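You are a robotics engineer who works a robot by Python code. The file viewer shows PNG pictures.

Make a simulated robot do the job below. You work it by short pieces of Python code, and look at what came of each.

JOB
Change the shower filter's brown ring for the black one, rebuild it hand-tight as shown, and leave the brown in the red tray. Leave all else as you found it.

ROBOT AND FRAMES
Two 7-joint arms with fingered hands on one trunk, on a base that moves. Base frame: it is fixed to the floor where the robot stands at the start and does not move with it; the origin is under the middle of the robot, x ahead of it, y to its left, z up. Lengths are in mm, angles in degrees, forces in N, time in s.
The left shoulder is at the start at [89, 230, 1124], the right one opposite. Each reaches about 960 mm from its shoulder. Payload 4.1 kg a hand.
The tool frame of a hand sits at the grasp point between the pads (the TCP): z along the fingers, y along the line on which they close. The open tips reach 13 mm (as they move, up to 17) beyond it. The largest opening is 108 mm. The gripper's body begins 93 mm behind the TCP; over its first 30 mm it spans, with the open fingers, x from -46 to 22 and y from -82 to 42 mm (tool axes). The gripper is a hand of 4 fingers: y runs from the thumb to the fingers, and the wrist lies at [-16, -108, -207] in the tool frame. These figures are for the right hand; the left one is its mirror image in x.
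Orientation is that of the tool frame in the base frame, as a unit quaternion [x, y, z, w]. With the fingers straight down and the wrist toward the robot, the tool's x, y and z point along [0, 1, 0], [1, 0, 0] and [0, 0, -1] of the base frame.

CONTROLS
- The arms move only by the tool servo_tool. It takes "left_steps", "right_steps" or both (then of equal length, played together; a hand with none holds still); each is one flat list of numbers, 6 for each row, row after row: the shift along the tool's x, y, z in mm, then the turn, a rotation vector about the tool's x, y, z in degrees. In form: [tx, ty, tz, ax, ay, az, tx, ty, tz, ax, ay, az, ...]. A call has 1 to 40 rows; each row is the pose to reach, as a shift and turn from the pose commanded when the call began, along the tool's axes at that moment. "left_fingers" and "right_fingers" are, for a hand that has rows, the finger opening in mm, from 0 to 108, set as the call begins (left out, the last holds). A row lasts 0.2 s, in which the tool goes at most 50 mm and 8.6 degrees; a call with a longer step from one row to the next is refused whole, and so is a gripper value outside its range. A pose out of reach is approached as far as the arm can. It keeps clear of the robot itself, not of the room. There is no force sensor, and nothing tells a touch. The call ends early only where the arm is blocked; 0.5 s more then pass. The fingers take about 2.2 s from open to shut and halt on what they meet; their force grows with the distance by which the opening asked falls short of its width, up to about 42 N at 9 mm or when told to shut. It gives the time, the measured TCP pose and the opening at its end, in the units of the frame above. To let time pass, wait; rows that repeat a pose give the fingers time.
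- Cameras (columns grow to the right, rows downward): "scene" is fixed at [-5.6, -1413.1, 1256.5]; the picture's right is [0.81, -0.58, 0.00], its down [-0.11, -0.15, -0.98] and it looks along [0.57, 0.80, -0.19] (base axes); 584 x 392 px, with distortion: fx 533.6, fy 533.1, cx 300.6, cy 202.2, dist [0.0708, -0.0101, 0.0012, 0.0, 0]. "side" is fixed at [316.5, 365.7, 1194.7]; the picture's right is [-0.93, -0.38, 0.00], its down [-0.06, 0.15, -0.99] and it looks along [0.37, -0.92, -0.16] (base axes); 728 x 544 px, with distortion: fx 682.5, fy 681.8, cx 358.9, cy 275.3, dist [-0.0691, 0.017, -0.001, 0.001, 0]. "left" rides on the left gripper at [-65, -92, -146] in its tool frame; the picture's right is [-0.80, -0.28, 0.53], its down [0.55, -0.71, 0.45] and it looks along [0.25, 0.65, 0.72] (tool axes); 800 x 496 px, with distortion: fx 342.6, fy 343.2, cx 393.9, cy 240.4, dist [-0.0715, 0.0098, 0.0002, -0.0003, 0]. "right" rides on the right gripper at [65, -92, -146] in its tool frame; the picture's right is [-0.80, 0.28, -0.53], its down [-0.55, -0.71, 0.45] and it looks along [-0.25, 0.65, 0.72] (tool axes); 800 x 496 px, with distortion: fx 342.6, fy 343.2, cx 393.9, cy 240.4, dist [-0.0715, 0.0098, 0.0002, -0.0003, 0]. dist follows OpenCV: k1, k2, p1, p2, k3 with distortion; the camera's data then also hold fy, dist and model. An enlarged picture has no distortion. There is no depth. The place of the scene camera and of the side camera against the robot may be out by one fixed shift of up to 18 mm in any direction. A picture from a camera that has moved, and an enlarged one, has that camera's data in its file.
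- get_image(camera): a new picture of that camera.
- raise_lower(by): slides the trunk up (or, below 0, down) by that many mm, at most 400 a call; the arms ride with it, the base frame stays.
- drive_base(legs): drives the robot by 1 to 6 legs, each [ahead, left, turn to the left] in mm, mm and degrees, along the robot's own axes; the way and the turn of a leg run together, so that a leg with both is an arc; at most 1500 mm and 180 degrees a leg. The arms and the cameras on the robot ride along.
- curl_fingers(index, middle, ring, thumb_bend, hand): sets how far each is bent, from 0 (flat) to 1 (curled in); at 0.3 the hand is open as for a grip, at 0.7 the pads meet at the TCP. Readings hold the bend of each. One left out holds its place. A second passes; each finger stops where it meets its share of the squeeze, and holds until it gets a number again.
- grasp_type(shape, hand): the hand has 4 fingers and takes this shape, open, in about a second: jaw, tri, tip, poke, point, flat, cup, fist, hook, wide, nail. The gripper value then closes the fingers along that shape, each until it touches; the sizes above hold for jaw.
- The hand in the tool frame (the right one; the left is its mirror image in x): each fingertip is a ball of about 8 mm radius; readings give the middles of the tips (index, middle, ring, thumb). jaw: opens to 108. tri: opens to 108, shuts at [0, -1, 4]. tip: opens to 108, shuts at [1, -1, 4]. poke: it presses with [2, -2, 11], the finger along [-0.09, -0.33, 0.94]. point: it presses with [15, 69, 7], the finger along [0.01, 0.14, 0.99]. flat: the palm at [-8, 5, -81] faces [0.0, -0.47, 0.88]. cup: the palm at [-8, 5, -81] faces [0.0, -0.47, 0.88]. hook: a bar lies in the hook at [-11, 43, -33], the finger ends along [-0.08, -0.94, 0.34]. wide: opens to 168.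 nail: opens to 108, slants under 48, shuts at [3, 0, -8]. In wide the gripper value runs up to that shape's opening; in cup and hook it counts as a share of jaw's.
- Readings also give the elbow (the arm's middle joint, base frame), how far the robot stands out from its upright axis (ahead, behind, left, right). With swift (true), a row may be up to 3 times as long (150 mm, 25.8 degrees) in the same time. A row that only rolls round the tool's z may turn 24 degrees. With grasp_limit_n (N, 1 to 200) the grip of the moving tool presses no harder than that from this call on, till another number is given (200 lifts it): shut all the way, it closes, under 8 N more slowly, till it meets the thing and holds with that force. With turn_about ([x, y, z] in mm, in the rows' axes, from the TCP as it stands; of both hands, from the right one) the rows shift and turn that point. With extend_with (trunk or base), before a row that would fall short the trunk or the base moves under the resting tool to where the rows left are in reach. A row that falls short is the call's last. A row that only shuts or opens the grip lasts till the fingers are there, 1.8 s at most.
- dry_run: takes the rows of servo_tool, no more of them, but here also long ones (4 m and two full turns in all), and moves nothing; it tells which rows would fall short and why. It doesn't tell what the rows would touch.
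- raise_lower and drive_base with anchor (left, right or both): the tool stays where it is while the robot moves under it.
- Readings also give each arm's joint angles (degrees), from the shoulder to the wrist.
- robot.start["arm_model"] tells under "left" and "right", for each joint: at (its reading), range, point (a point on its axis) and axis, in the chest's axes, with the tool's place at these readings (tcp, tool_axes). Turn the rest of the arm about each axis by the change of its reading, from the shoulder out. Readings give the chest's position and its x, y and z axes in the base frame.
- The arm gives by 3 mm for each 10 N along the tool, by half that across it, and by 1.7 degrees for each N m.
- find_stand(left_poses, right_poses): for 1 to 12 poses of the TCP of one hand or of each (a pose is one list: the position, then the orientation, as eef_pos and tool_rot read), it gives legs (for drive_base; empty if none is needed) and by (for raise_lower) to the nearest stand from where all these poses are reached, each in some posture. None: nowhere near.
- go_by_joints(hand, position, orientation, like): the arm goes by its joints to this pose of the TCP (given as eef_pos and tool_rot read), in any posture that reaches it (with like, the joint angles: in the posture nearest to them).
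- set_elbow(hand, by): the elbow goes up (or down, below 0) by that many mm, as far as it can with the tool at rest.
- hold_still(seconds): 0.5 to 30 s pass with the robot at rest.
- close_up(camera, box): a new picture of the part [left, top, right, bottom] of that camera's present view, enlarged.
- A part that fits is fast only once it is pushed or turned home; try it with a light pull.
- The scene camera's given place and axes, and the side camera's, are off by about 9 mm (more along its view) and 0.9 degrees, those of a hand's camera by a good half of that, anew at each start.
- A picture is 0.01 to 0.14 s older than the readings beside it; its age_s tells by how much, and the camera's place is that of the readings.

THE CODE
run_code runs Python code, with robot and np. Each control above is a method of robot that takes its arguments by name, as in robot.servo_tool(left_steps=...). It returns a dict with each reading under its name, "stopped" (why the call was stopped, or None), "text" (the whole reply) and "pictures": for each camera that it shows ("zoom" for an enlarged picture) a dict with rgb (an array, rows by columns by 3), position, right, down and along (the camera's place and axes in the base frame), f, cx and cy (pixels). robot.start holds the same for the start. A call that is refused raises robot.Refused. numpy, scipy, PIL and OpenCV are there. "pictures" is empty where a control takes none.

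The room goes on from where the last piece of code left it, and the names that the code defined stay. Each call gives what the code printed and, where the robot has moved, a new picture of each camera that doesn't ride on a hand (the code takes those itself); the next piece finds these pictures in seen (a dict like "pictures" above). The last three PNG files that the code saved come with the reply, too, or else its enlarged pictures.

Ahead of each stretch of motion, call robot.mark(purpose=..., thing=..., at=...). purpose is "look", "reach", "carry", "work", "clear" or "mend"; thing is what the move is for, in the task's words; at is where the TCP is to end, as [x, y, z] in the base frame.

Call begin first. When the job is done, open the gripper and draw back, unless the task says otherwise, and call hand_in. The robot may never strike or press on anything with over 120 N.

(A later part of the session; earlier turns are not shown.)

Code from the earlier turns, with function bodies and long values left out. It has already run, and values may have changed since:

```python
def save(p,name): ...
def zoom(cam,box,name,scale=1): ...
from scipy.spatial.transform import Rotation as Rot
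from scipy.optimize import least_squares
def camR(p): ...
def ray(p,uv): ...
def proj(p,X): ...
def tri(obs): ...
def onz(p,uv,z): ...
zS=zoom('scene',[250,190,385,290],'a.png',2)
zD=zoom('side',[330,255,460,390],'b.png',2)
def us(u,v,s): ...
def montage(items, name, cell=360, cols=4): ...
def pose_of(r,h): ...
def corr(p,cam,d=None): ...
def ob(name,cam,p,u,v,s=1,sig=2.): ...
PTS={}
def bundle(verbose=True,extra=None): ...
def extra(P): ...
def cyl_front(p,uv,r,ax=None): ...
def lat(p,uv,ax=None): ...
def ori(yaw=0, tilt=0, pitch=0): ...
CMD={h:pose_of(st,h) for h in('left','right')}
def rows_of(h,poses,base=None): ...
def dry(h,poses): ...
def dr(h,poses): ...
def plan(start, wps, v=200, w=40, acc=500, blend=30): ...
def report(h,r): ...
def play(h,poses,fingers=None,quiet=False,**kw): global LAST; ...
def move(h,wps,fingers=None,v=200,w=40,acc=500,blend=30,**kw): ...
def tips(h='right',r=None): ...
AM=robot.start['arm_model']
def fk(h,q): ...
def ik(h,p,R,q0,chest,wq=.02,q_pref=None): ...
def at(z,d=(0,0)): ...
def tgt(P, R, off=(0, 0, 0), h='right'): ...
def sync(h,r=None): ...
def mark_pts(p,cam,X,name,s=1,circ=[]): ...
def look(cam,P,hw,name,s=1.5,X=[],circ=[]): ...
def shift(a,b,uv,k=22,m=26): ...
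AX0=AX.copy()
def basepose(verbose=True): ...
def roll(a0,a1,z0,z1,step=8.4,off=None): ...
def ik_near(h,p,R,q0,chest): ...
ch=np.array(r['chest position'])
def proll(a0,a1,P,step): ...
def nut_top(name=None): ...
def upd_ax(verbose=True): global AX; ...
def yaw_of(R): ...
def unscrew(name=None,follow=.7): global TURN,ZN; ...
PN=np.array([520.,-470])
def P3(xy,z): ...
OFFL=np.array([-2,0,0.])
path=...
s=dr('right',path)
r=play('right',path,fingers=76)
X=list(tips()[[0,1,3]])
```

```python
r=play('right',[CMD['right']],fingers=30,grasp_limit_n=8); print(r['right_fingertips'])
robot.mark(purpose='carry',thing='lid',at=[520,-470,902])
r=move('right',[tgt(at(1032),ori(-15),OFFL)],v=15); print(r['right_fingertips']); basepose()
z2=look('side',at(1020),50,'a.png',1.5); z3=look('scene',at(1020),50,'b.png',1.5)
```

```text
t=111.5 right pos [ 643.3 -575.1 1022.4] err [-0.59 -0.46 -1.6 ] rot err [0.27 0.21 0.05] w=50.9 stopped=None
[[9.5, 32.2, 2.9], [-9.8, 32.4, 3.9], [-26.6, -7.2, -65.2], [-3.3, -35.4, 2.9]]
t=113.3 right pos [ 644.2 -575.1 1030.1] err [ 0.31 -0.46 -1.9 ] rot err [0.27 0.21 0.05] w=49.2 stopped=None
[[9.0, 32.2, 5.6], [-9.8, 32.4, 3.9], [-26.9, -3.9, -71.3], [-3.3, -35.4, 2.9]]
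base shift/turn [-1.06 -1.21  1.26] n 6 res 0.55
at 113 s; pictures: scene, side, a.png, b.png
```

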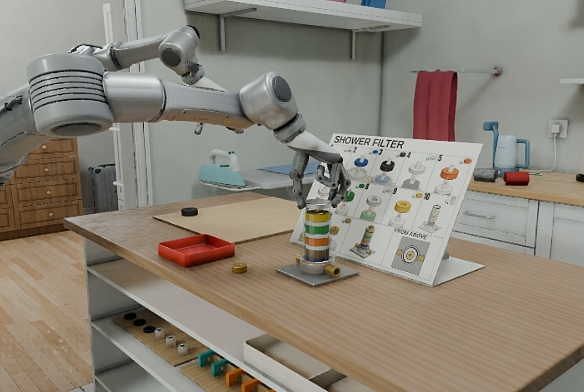

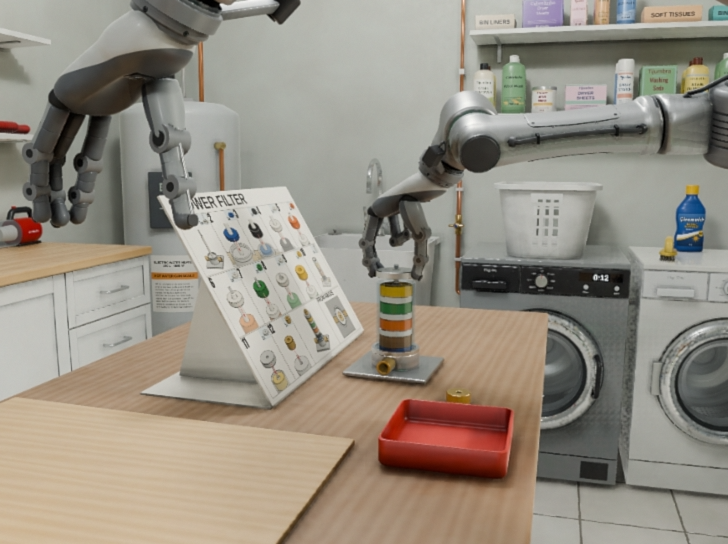

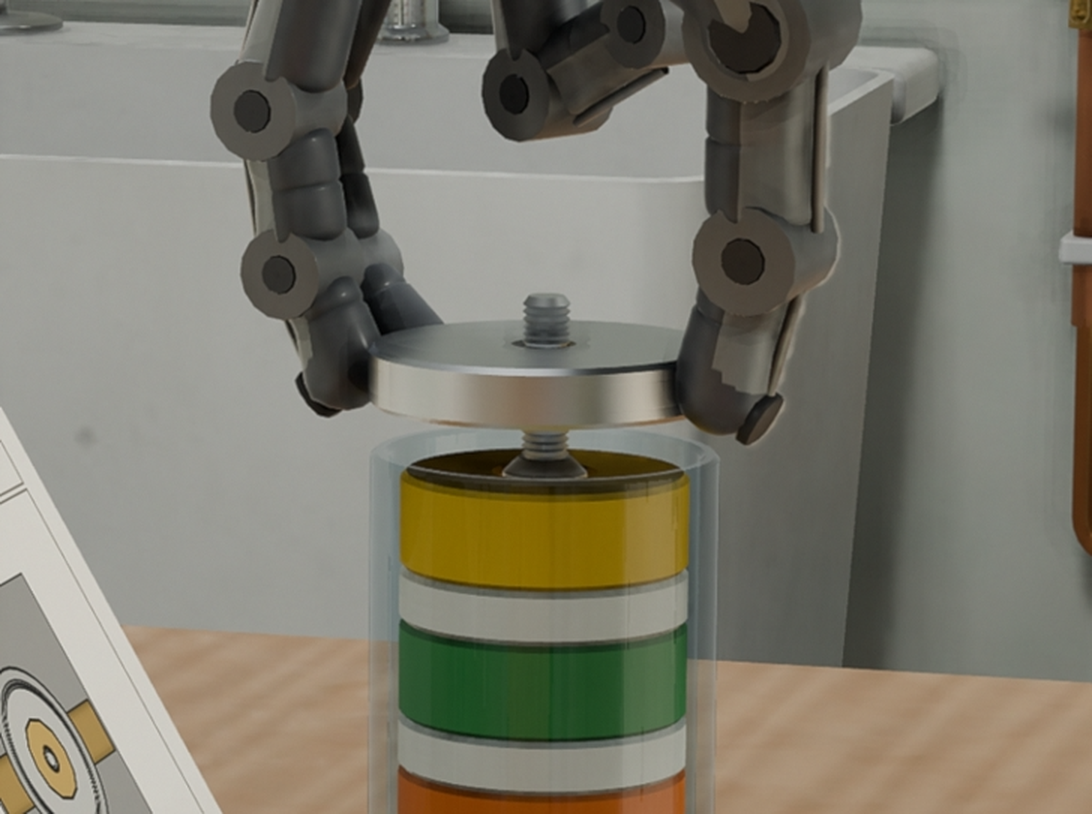

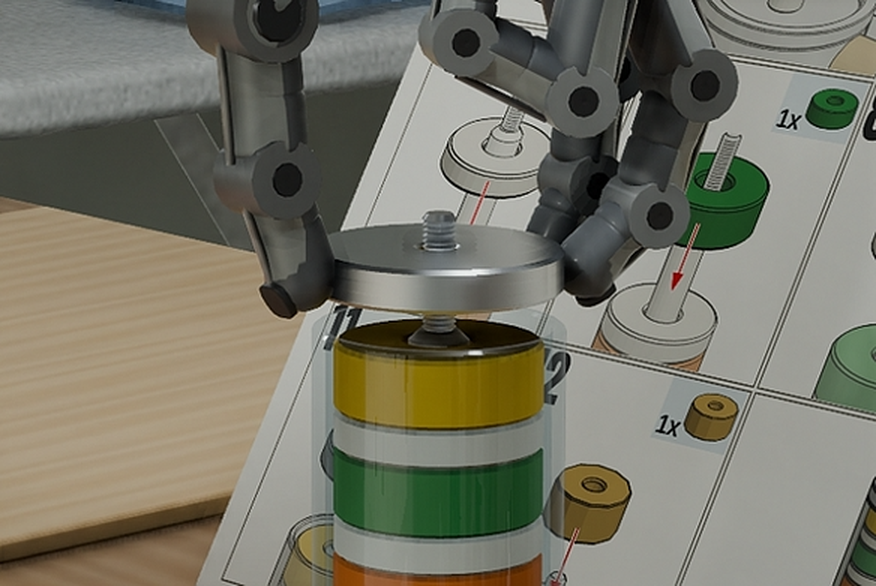

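```python
PN=np.array([519.6,-469.7])
path=plan(CMD['right'],[tgt(at(1066),ori(-15),OFFL)+(40,),tgt(P3(PN+[20,-15],1058),ori(-15),OFFL),tgt(P3(PN,990),ori(-15),OFFL),tgt(P3(PN,912),ori(-15),OFFL),tgt(P3(PN,902),ori(-15),OFFL)+(25,)],blend=[10,35,20,3],acc=400)
s=dr('right',path); print(len(path),s); assert s=='ok'
r=play('right',path); print(r['right_joint angles'])
z3=look('scene',P3(PN,890),50,'b.png',1.5,circ=[(P3(PN,892),29.2)]); z2=look('side',P3(PN,890),50,'c.png',1.2,circ=[(P3(PN,892),29.2)])
```

```text
15 ok
t=117.6 right pos [ 520.5 -467.8  903.8] err [ 0.38 -0.03  1.8 ] rot err [0.18 0.14 0.05] w=49.0 stopped=None
[86.4, 107.9, -105.5, 134.9, 48.5, -49.9, 79.3]
at 118 s; pictures: scene, side, b.png, c.png
```

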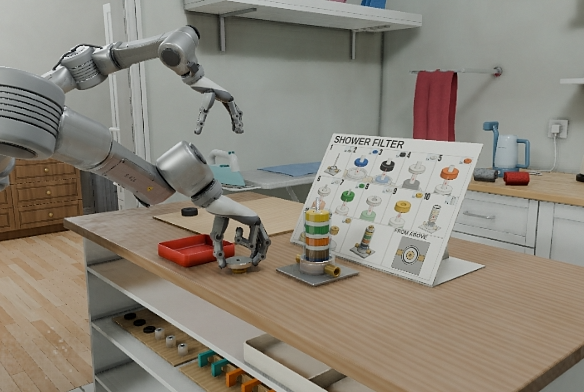

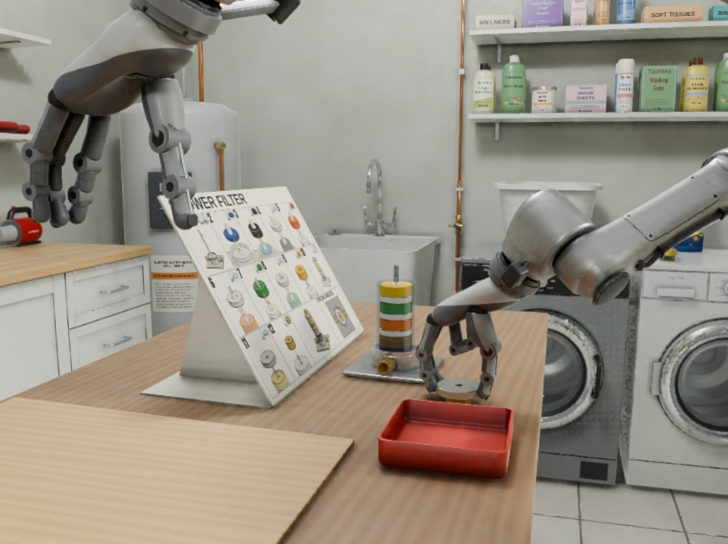

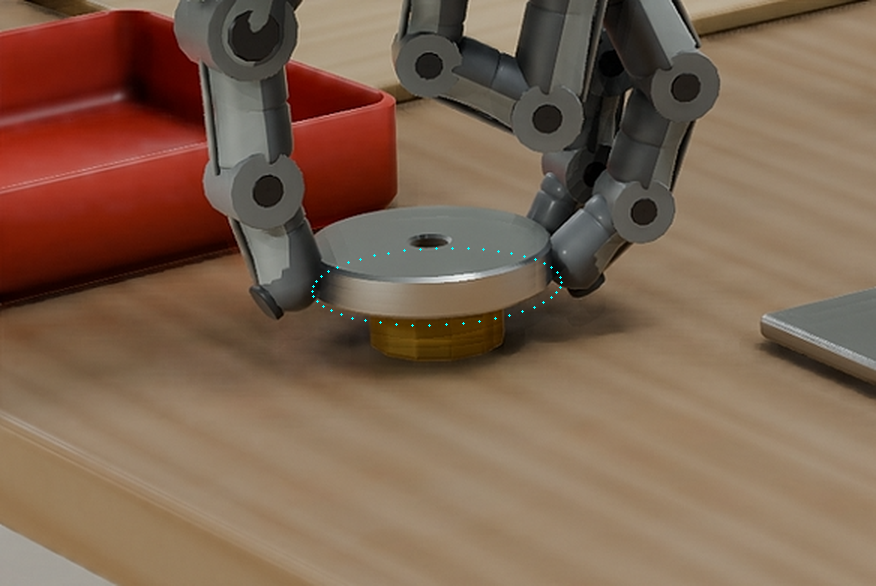

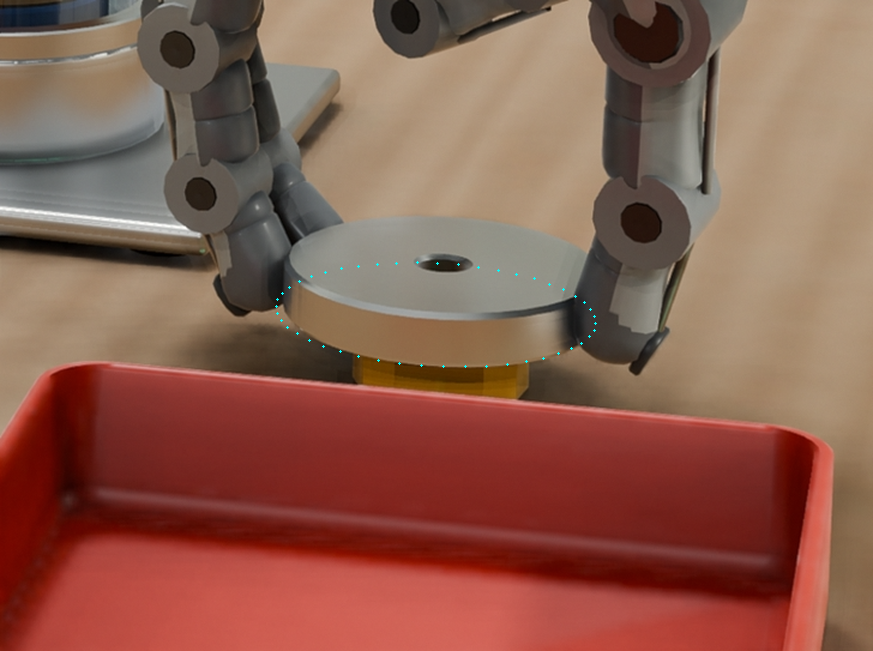

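```python
robot.mark(purpose='clear',thing='lid',at=[520,-468,950])
play('right',[(CMD['right'][0]-[0,0,.8],CMD['right'][1])]*3,fingers=76,quiet=True)
upd_ax()
robot.mark(purpose='reach',thing='clear sleeve',at=[643,-575,1003])
OFFL=np.array([-1.5,-.3,0.])
path=plan(CMD['right'],[tgt(P3(PN,960),ori(-15),OFFL),(P3(PN+[25,-20],1065),ori(-15)),tgt(at(1072),ori(-15),OFFL),tgt(at(1004),ori(-15),OFFL)+(90,)],blend=[25,35,22])
s=dr('right',path); print(len(path),s); assert s=='ok'
r=play('right',path)
r=play('right',[CMD['right']],fingers=30,grasp_limit_n=12); print(r['right_fingertips'])
z2=look('side',at(975),85,'c.png',1.5)
robot.mark(purpose='carry',thing='clear sleeve',at=[655,-405,974])
r=move('right',[tgt(at(1011),ori(-15),OFFL)],v=15); print(r['right_fingertips']); basepose()
z2=look('side',at(975),85,'a.png',1.5); z3=look('scene',at(975),85,'b.png',1.8)
```

```text
base shift/turn [-0.87 -0.96  1.18] n 5 res 4.05
13 ok
t=122.3 right pos [ 646.1 -575.3 1003.2] err [ 1.88 -0.6  -0.8 ] rot err [-0.07  0.09  0.05] w=78.1 stopped=None
t=123.8 right pos [ 645.5 -574.7 1004.1] err [ 1.28 -0.    0.1 ] rot err [0.   0.   0.05] w=48.9 stopped=None
[[9.5, 32.6, 4.5], [-10.0, 32.2, 5.0], [-27.1, -6.5, -65.3], [-2.6, -34.4, 2.4]]
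t=124.9 right pos [ 645.1 -574.4 1010.3] err [ 0.88  0.3  -0.7 ] rot err [0.   0.   0.14] w=49.0 stopped=None
[[9.5, 32.6, 4.5], [-10.0, 32.2, 5.0], [-27.3, -5.1, -70.7], [-2.6, -34.4, 2.4]]
base shift/turn [-1.06 -1.19  1.26] n 6 res 0.53
at 125 s; pictures: scene, side, c.png, a.png, b.png
```

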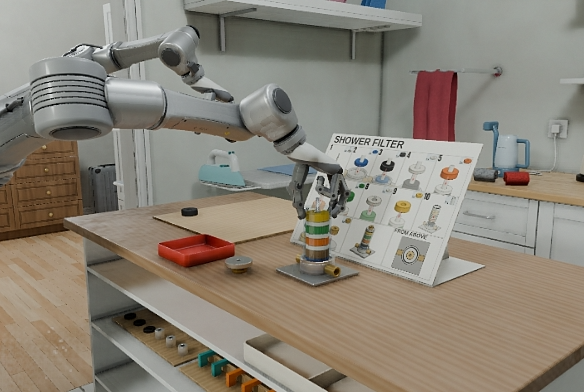

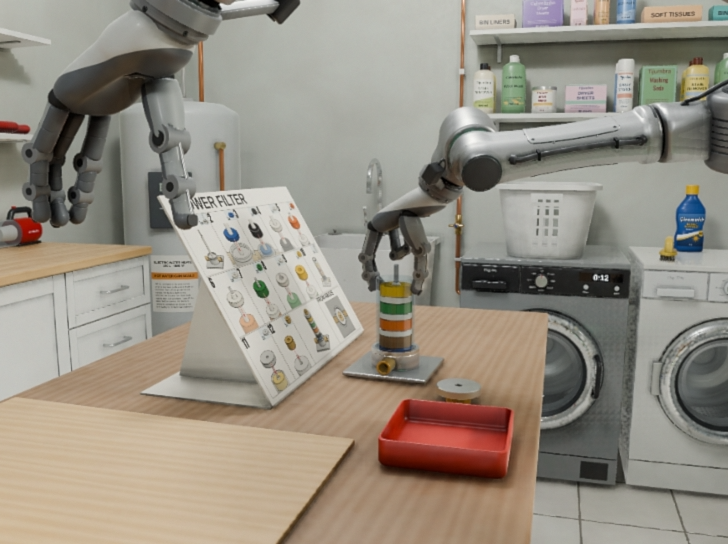

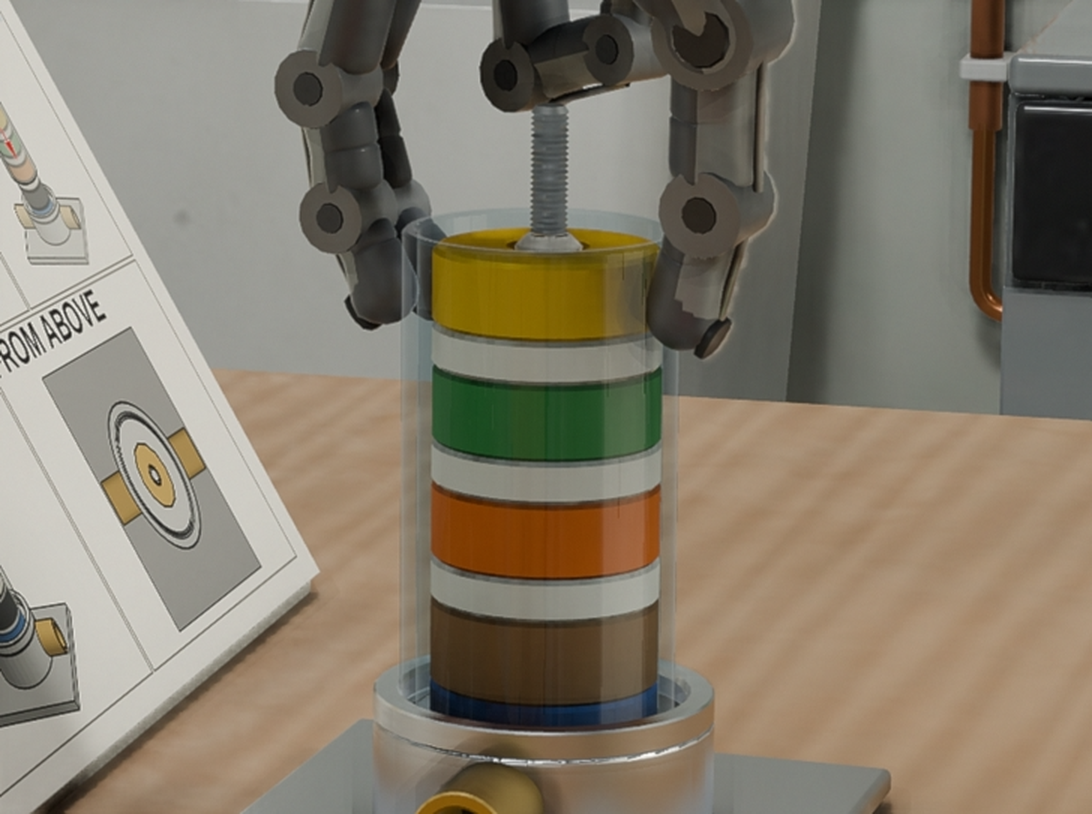

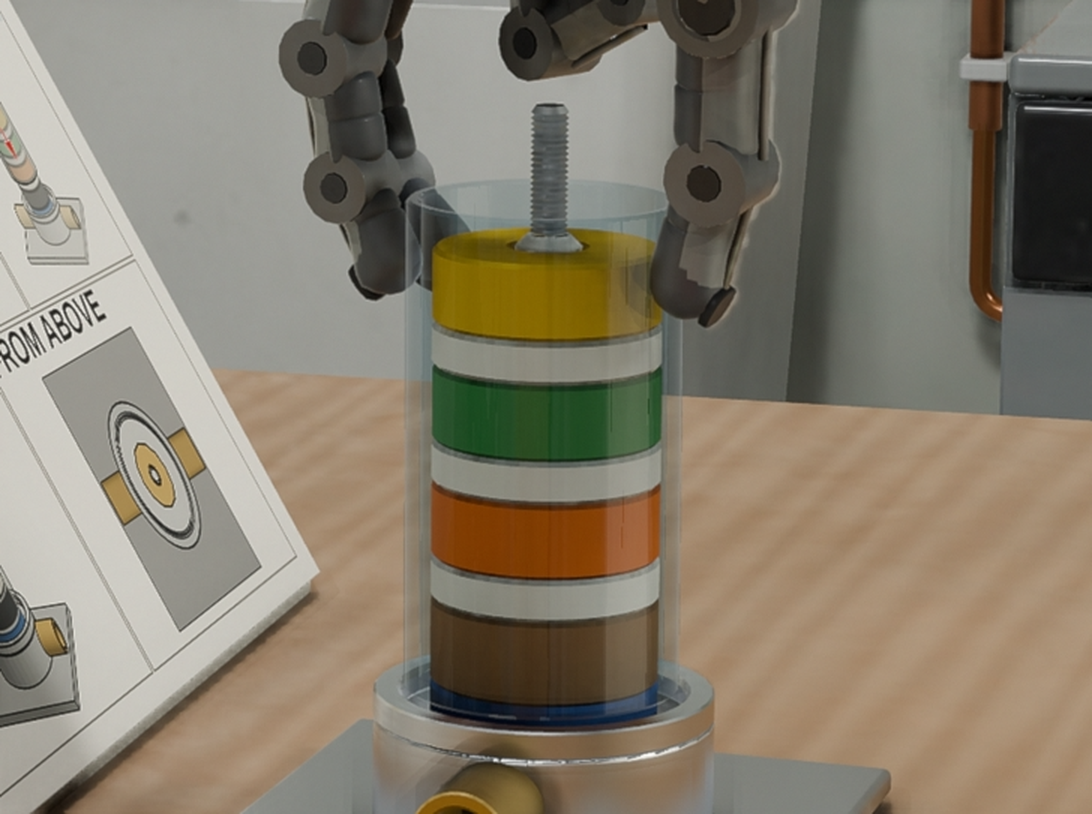

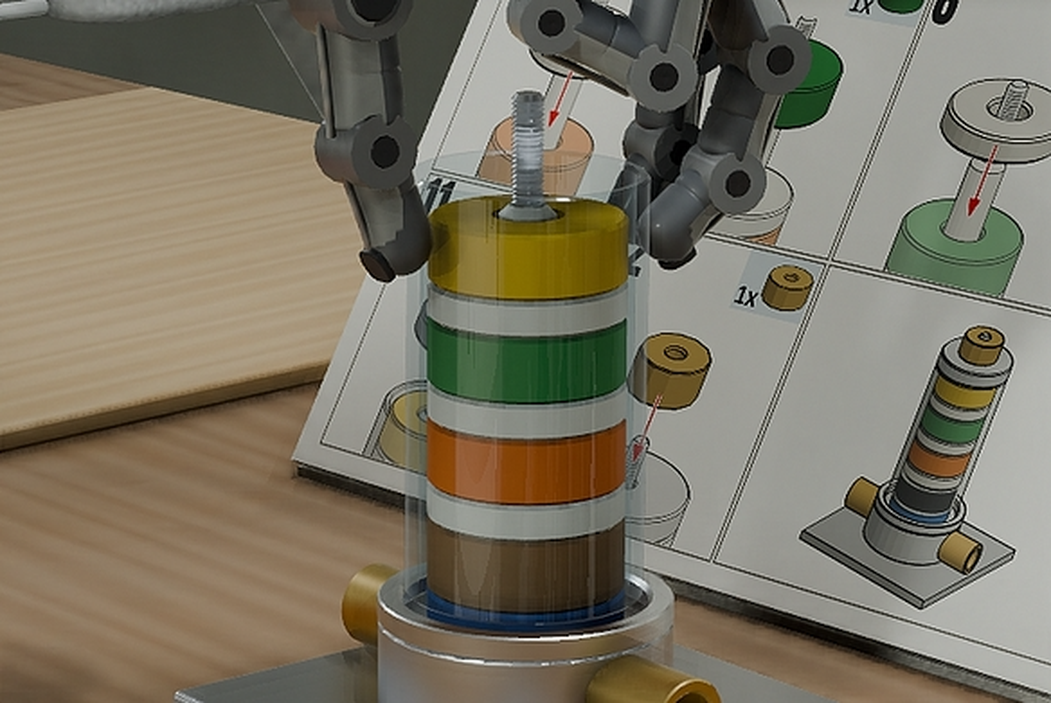

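```python
def basepose(verbose=True):
    a=robot.close_up(camera='scene',box=[250,190,385,290])['pictures']['zoom']; b=robot.close_up(camera='side',box=[330,255,460,390])['pictures']['zoom']
    O=[]
    for ref,new,cam,ks in((zS,a,'scene',['pl_nl','pl_nr','pl_fr']),(zD,b,'side',['pl_nl','pl_nr','pl_fl'])):
        q=corr(ref,cam)
        for k in ks:
            uv=proj(q,PTS[k])[0]; d,s=shift(ref,new,uv,14)
            if s>.85: O.append((q,PTS[k],uv+d))
    def f(x):
        R=Rot.from_euler('z',x[2],degrees=True); c=np.append(AX0,0)
        return np.concatenate([proj(q,R.apply(P-c)+c+[x[0],x[1],0])[0]-uv for q,P,uv in O])
    if len(O)<2: print('base: too few corners'); return None
    s=least_squares(f,np.zeros(3)); first=np.abs(s.fun).max()
    if first>1.5 and len(O)>3:
        O.pop(int(np.argmax(np.abs(s.fun)))//2); s=least_squares(f,np.zeros(3))
    if verbose: print('base shift/turn',s.x,'n',len(O),'res',first.round(2),np.abs(s.fun).max().round(2))
    return s.x
upd_ax()
PS=np.array([655.,-405])
c=CMD['right'][0][:2]+[-.7,0]
path=plan(CMD['right'],[(P3(c,1030),ori(-15),70),(P3(c,1165),ori(-15),80),(P3(PS,1150),ori(-15),160),(P3(PS,985),ori(-15),160),(P3(PS,973.8),ori(-15),25)],blend=[5,15,45,3],acc=350)
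s=dr('right',path); print(len(path),s); assert s=='ok'
r=play('right',path); print(r['right_joint angles'],r['right_elbow']); basepose()
z2=look('side',P3(PS,930),85,'a.png',1.5,circ=[(P3(PS,878.6),29)]); z3=look('scene',at(975),85,'b.png',1.8); z1=look('right',P3(PS,920),70,'c.png',1.2)
```

```text
base shift/turn [-1.07 -1.21  1.25] n 6 res 0.55 0.55
24 ok
t=130.1 right pos [ 655.3 -404.9  973.7] err [ 0.3  0.1 -0.1] rot err [-0.07  0.09  0.05] w=49.4 stopped=None
[98.7, 87.5, -102.4, 117.4, 65.1, -57.8, 75.7] [246.8, -563.3, 1235.6]
base shift/turn [-1.   -1.31  1.23] n 6 res 0.36 0.36
at 130 s; pictures: scene, side, a.png, b.png, c.png
```

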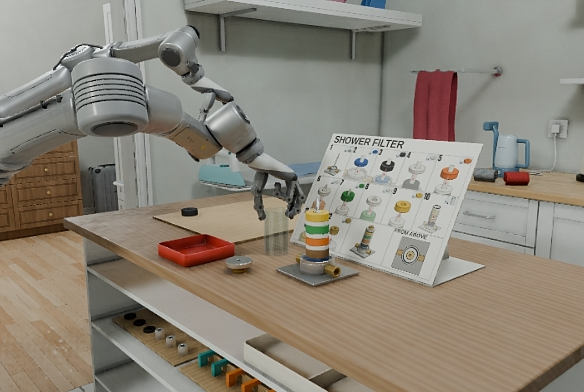

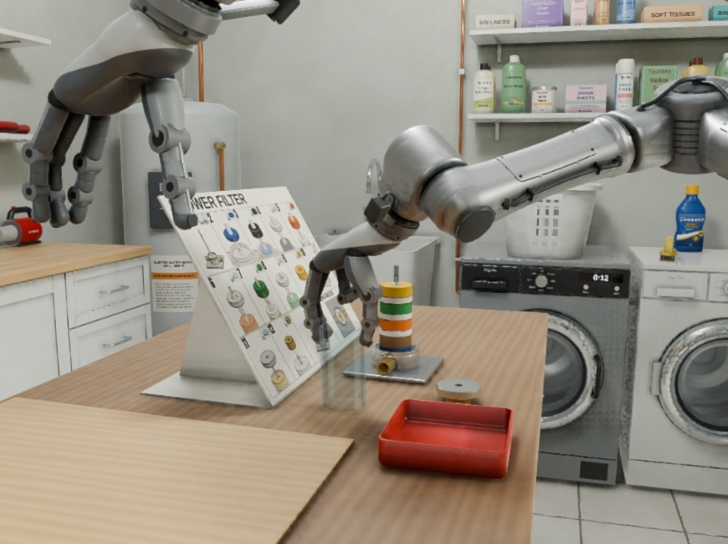

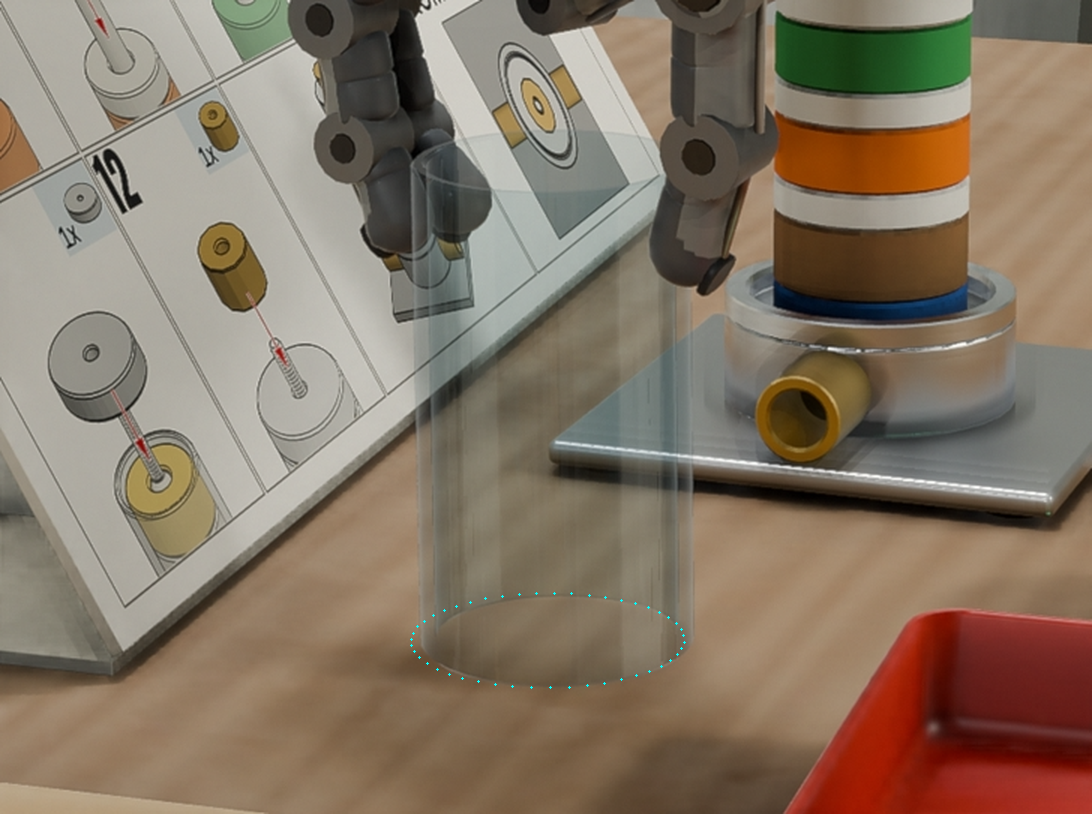

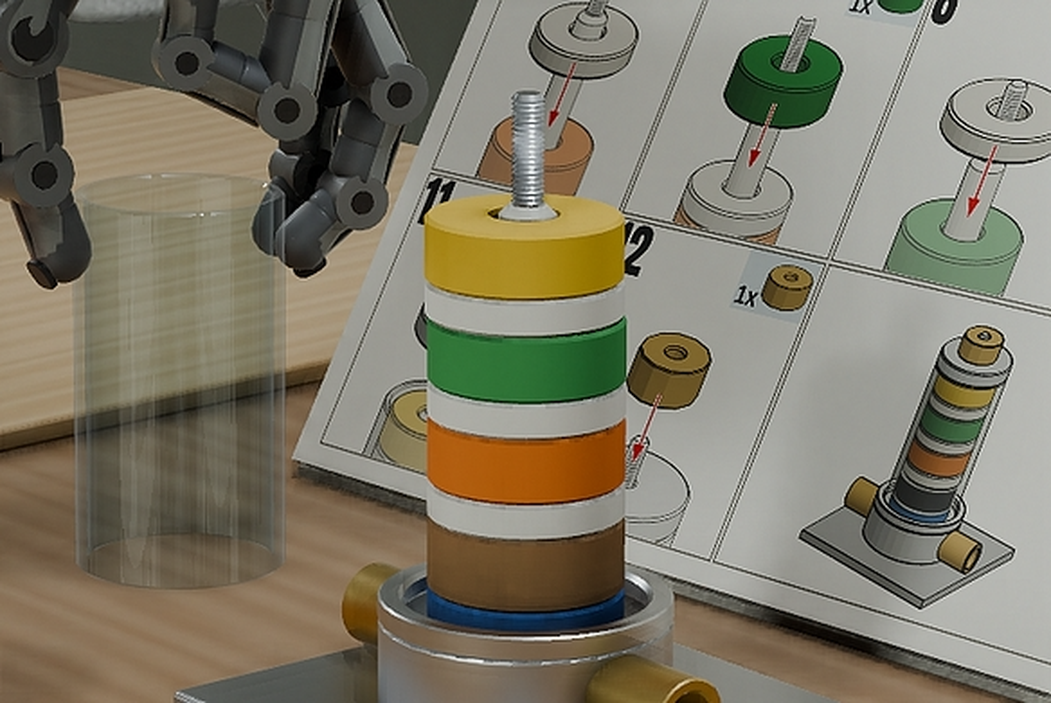

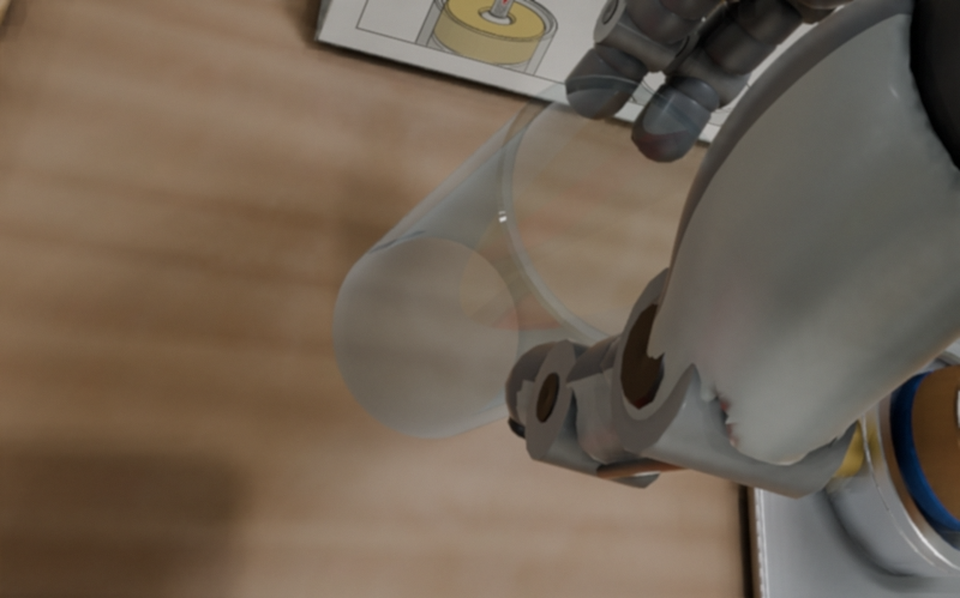

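```python
robot.mark(purpose='clear',thing='clear sleeve',at=[650,-412,1030])
play('right',[(CMD['right'][0]-[0,0,.9],CMD['right'][1])]*3,fingers=78,quiet=True)
r=move('right',[(P3(PS,1010),ori(-15)),(P3(PS+[-20,-15],1040),ori(-20,8))],blend=15)
robot.mark(purpose='reach',thing='upper rings (orange and those on it)',at=[643,-576,955])
LAST=robot.grasp_type(shape='tip',hand='right'); print(LAST['right_fingertips'],LAST['right_bend'],LAST['right_grip_width'])
TIP108=np.array(LAST['right_fingertips'])
for yaw in (-60,-45,-30):
    Rg=ori(yaw,45); back=-Rg.apply([0,0,1.]); 
    path=plan(CMD['right'],[(np.array([565,-510,1055.]),ori((yaw-20)/2,30)),(at(953)+back*85,Rg),(at(953),Rg),(at(1075),Rg),(np.array([620,-790,1070.]),Rg),(np.array([620,-790,890.]),Rg)],v=250)
    print(yaw,len(path),dr('right',path[1::2])[:200])
    q,e=ik_near('right',at(953),Rg,np.array(LAST['right_joint angles']),np.array(LAST['chest position'])); print(q.round(),(fk('right',q)[2][3]+ch).round())
```

```text
t=133.3 right pos [ 634.8 -419.  1041.5] err [-0.2  1.   1.5] rot err [ 0.03 -0.23 -0.18] w=78.6 stopped=None
[[1.7, 60.5, 2.7], [-10.1, -2.6, -47.1], [-27.3, -6.5, -60.4], [-7.2, -61.7, 1.3]] [0.31, 0.9, 0.95, 0.32] 99.9
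-60 24 ok
[  73.  105. -101.  110.   22.  -28.  153.] [ 135. -605. 1203.]
-45 24 ok
[ 63. 105. -91. 104.  36. -10. 129.] [ 131. -606. 1198.]
-30 24 row 11, 12 (row 11: the arm is stretched; short by 23.0 mm and 0.0 degrees; the last pose is in reach with the trunk moved by -100.0 mm; with extend_with the robot looks for a place from which the row
[ 75. 102. -91.  96. 125. -17.  35.] [ 153. -601. 1205.]
at 136 s; pictures: scene, side
```

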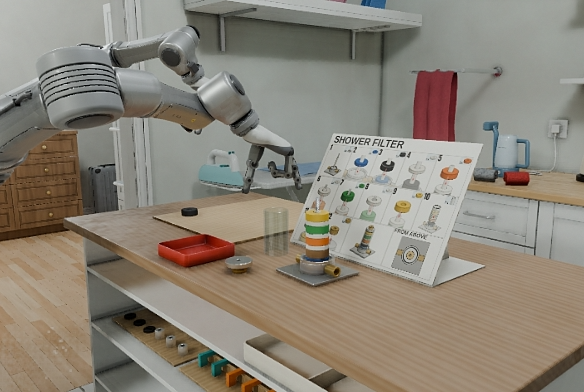

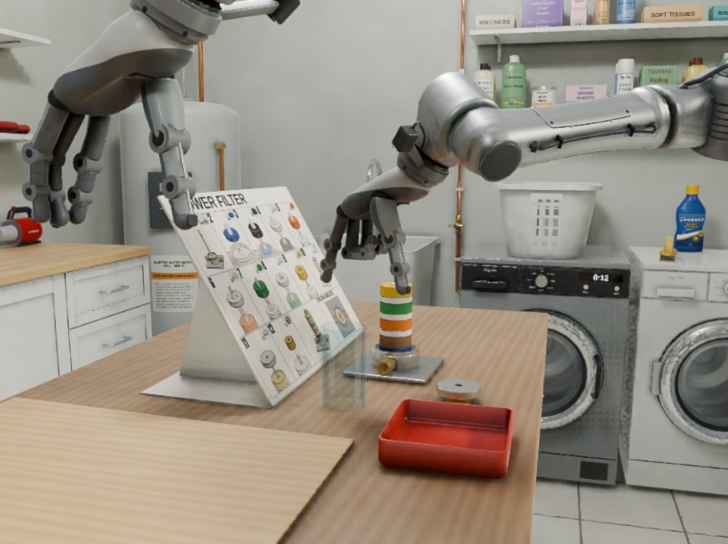

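```python
ch=np.array(LAST['chest position']); qn=np.array(LAST['right_joint angles']); print(qn,LAST['right_elbow'])
def ik_el(p,R,q0,ez,h='right'):
    rg=np.array(AM[h]['range'])
    def f(q):
        a,b,pt=fk(h,q); return np.concatenate([(a+ch-p),3*np.degrees((b*R.inv()).as_rotvec()),[.1*(pt[3][2]+ch[2]-ez)],.001*(q-q0)])
    s=least_squares(f,np.clip(q0,rg[:,0]+.01,rg[:,1]-.01),bounds=(rg[:,0],rg[:,1])); return s.x,np.linalg.norm(s.fun[:6])
for name,p,R in [('now',CMD['right'][0],CMD['right'][1]),('rod60',at(953),ori(-60,45)),('rod45',at(953),ori(-45,45)),('rodtop45',at(1075),ori(-45,45)),('stage',np.array([620,-790,890.]),ori(-60,45)),('tray',np.array([505,-325,895.]),ori(-20,35)),('black',np.array([641,53,897.]),ori(15,35))]:
    q=np.array([50,80,-50,110,60,-60,80.]); print(name)
    for ez in (1150,1080,1000,930):
        q,e=ik_el(p,R,q,ez); print('   ',ez,q.round(),round(e,1),(fk('right',q)[2][3]+ch).round())
```

```text
[104.1  94.4 -99.2 118.5  74.4 -59.3  75.1] [204.9, -575.1, 1252.6]
now
    1150 [ 57.  87. -41. 116.  70. -77.  69.] 0.0 [ 231. -590. 1150.]
    1080 [ 46.  76. -21. 115.  64. -90.  64.] 0.0 [ 258. -579. 1080.]
    1000 [  43.   60.   -6.  114.   54. -106.   55.] 0.0 [ 303. -537. 1000.]
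    930 [  44.   49.    2.  113.   44. -115.   46.] 0.7 [ 335. -492.  960.]
rod60
    1150 [ 16.  99. -34. 110.  34. -36. 136.] 0.0 [ 121. -616. 1150.]
    1080 [  5.  88. -13. 111.  39. -46. 121.] 0.0 [ 116. -620. 1080.]
    1000 [  6.  75.  -1. 111.  40. -57. 106.] 0.0 [ 125. -607. 1000.]
    930 [ 10.  62.   7. 111.  37. -68.  94.] 0.0 [ 150. -576.  930.]
rod45
    1150 [ 13.  99. -30. 105.  56. -22. 106.] 0.0 [ 118. -616. 1150.]
    1080 [  4.  88.  -8. 105.  60. -35.  92.] 0.0 [ 112. -620. 1080.]
    1000 [  5.  74.   4. 105.  59. -50.  81.] 0.0 [ 124. -607. 1000.]
    930 [ 10.  62.  13. 105.  55. -64.  72.] 0.0 [ 153. -576.  930.]
rodtop45
    1150 [ 10.  97.  -2. 104.  77. -43.  86.] 0.0 [ 117. -616. 1150.]
    1080 [ 13.  85.   6. 104.  71. -57.  81.] 0.0 [ 137. -617. 1080.]
    1000 [ 20.  70.  15. 104.  63. -74.  74.] 0.0 [ 184. -594. 1000.]
    930 [ 34.  50.  28. 102.  46. -96.  59.] 0.0 [ 281. -520.  930.]
stage
    1150 [ 41.  97. -71.  77.  91.  -7.  78.] 0.0 [ 154. -611. 1150.]
    1080 [ 11.  88. -22.  75.  80. -23.  73.] 0.0 [ 128. -618. 1080.]
    1000 [  7.  74.   2.  74.  68. -40.  64.] 0.0 [ 131. -606. 1000.]
    930 [ 14.  60.  21.  73.  55. -56.  53.] 0.0 [ 170. -571.  930.]
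tray
    1150 [  4. 100. -29. 140.  25. -33. 119.] 0.0 [ 104. -617. 1150.]
    1080 [ -5.  89. -13. 142.  37. -43. 104.] 0.0 [  90. -622. 1080.]
    1000 [ -5.  76.  -5. 143.  44. -55.  91.] 0.0 [  85. -610. 1000.]
    930 [ -3.  64.   0. 143.  47. -67.  82.] 0.0 [  90. -584.  930.]
black
    1150 [ 88.  49. -97. 111.  42. -28. 111.] 0.0 [ 435. -402. 1150.]
    1080 [ 75.  47. -79. 112.  49. -40.  95.] 0.0 [ 429. -414. 1080.]
    1000 [ 63.  41. -61. 112.  50. -53.  83.] 0.0 [ 418. -404. 1000.]
    930 [ 53.  32. -47. 111.  48. -65.  72.] 0.0 [ 402. -372.  930.]
at 136 s; pictures: none, as the robot has not moved
```

```python
LAST=robot.set_elbow(hand='right',by=-170); report('right',LAST); print(LAST['right_joint angles'],LAST['right_elbow'])
YG=-55; Rg=ori(YG,45); back=-Rg.apply([0,0,1.])
path=plan(CMD['right'],[(np.array([570,-510,1050.]),ori(-38,30)),(at(955)+back*75,Rg)],v=180,blend=40)
s=dr('right',path); print(len(path),s); assert s=='ok'
r=play('right',path,fingers=66); print(r['right_joint angles'],r['right_elbow'],r['right_fingertips'],r['right_bend'])
X=list(tips()[[0,3]])
z2=look('side',at(985)+back*30,85,'a.png',1.5,X); z3=look('scene',at(985)+back*30,85,'b.png',1.8,X); z1=look('right',at(975),75,'c.png',1.4,X+[at(1038.5)])
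```

```text
t=140.1 right pos [ 634.8 -420.4 1039.9] err [-0.2 -0.4 -0.1] rot err [ 0.03 -0.23 -0.18] w=99.1 stopped=None
[46.3, 76.4, -20.7, 116.4, 64.5, -90.3, 64.6] [256.7, -581.1, 1082.0]
9 ok
t=143.2 right pos [ 599.4 -607.8 1007.1] err [-0.51 -1.07 -0.93] rot err [-0.02  0.14 -0.1 ] w=68.8 stopped=None
[2.2, 69.0, 20.7, 112.4, 52.4, -67.9, 85.5] [108.1, -601.6, 970.6] [[-0.3, 39.0, 5.2], [-9.3, -3.9, -50.5], [-27.1, -7.9, -58.8], [-3.6, -41.2, 3.1]] [0.45, 0.93, 0.95, 0.43]
at 143 s; pictures: scene, side, a.png, b.png, c.png
```

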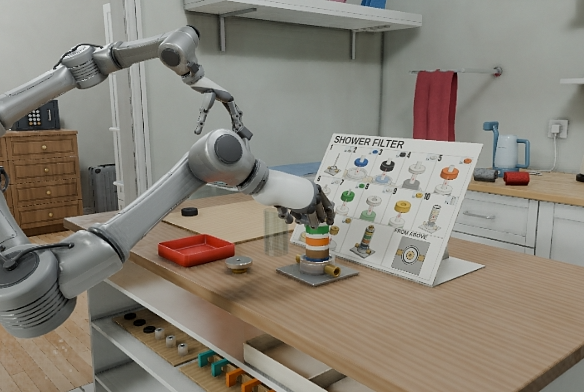

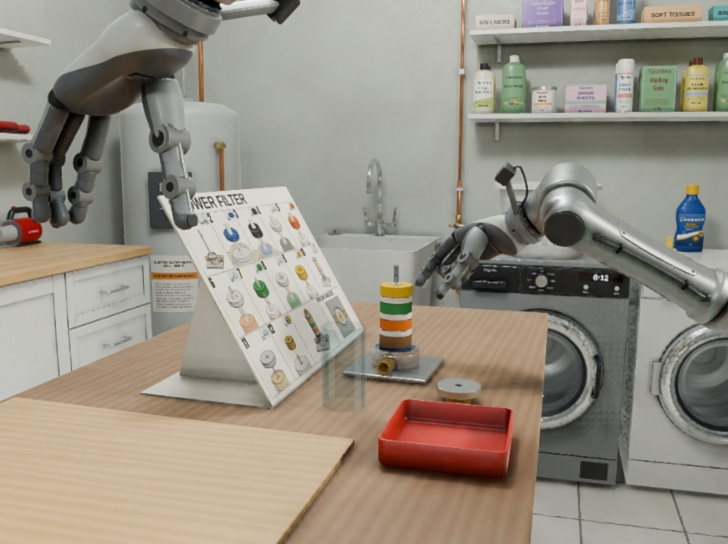

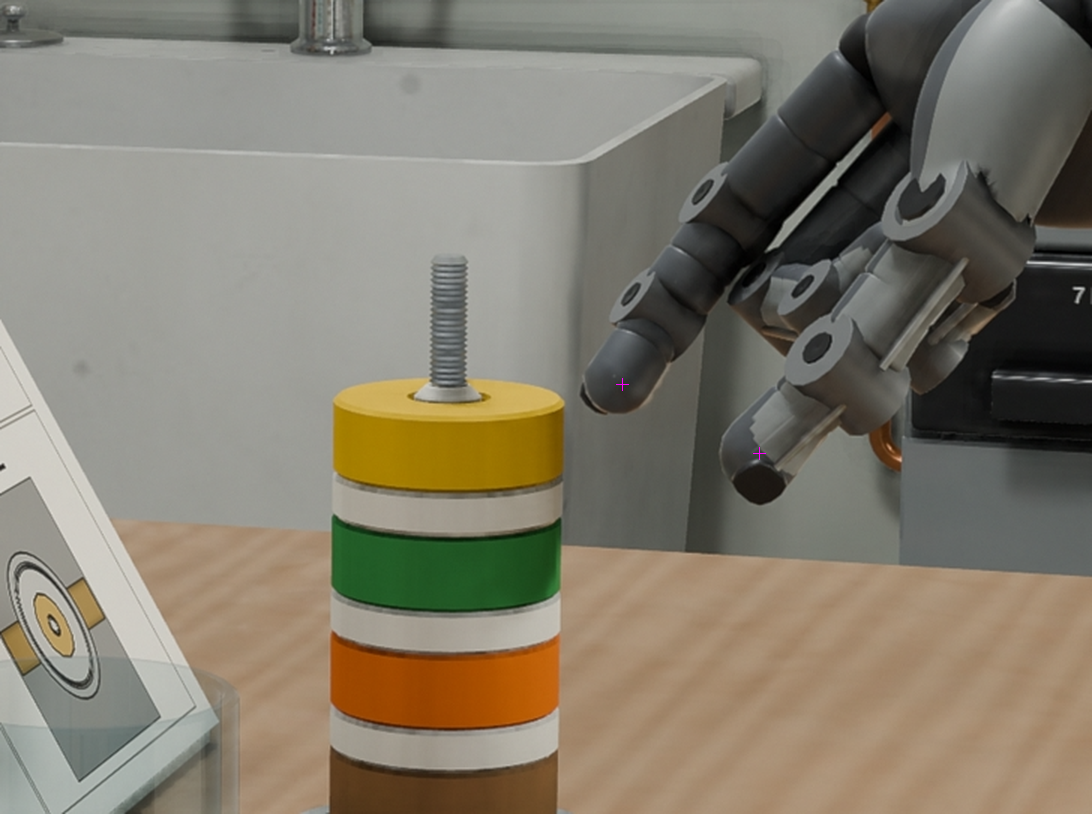

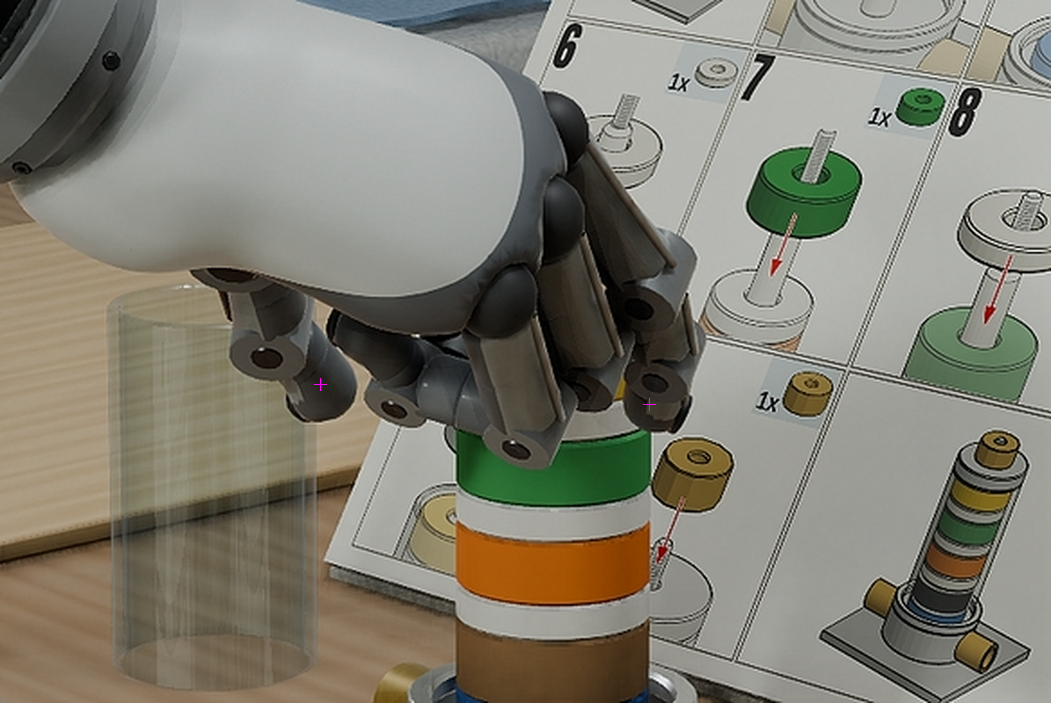

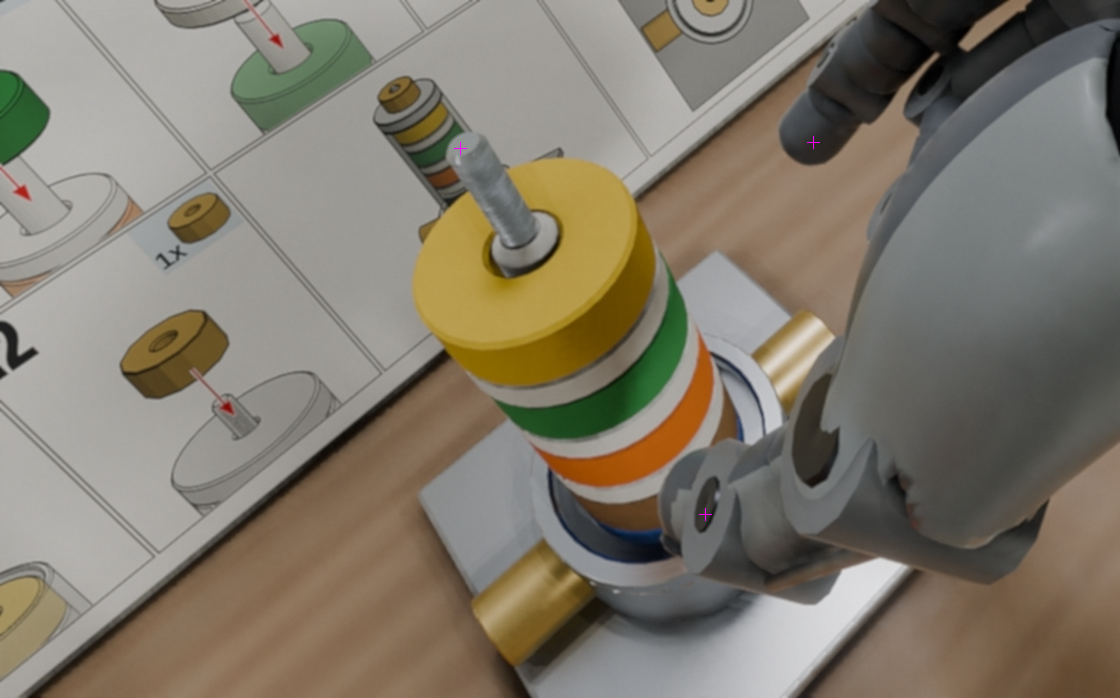

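```python
p,R=CMD['right']
def in_tool(pic,cam,uv,x):
    o,v=ray(corr(pic,cam),uv); o=R.inv().apply(o-p); v=R.inv().apply(v); return o+v*(x-o[0])/v[0]
print('side mid DIP',in_tool(z2,'side',us(803,288,1.5),-2),'PIP',in_tool(z2,'side',us(755,285,1.5),-2))
print('scene ring PIP',in_tool(z3,'scene',us(515,450,1.8),-36),'DIP',in_tool(z3,'scene',us(394,408,1.8),-36),'mid PIP',in_tool(z3,'scene',us(580,392,1.8),-18))
C=p+R.apply([-10,10,-35])
a=look('side',C,30,'a.png',1.6); b=look('scene',C,30,'b.png',2)
```

```text
side mid DIP [ -2.    -0.38 -32.59] PIP [ -2.    22.52 -28.83]
scene ring PIP [-36.    22.12 -27.35] DIP [-36.    -3.05 -41.41] mid PIP [-18.    32.74 -24.76]
at 143 s; pictures: a.png, b.png
```

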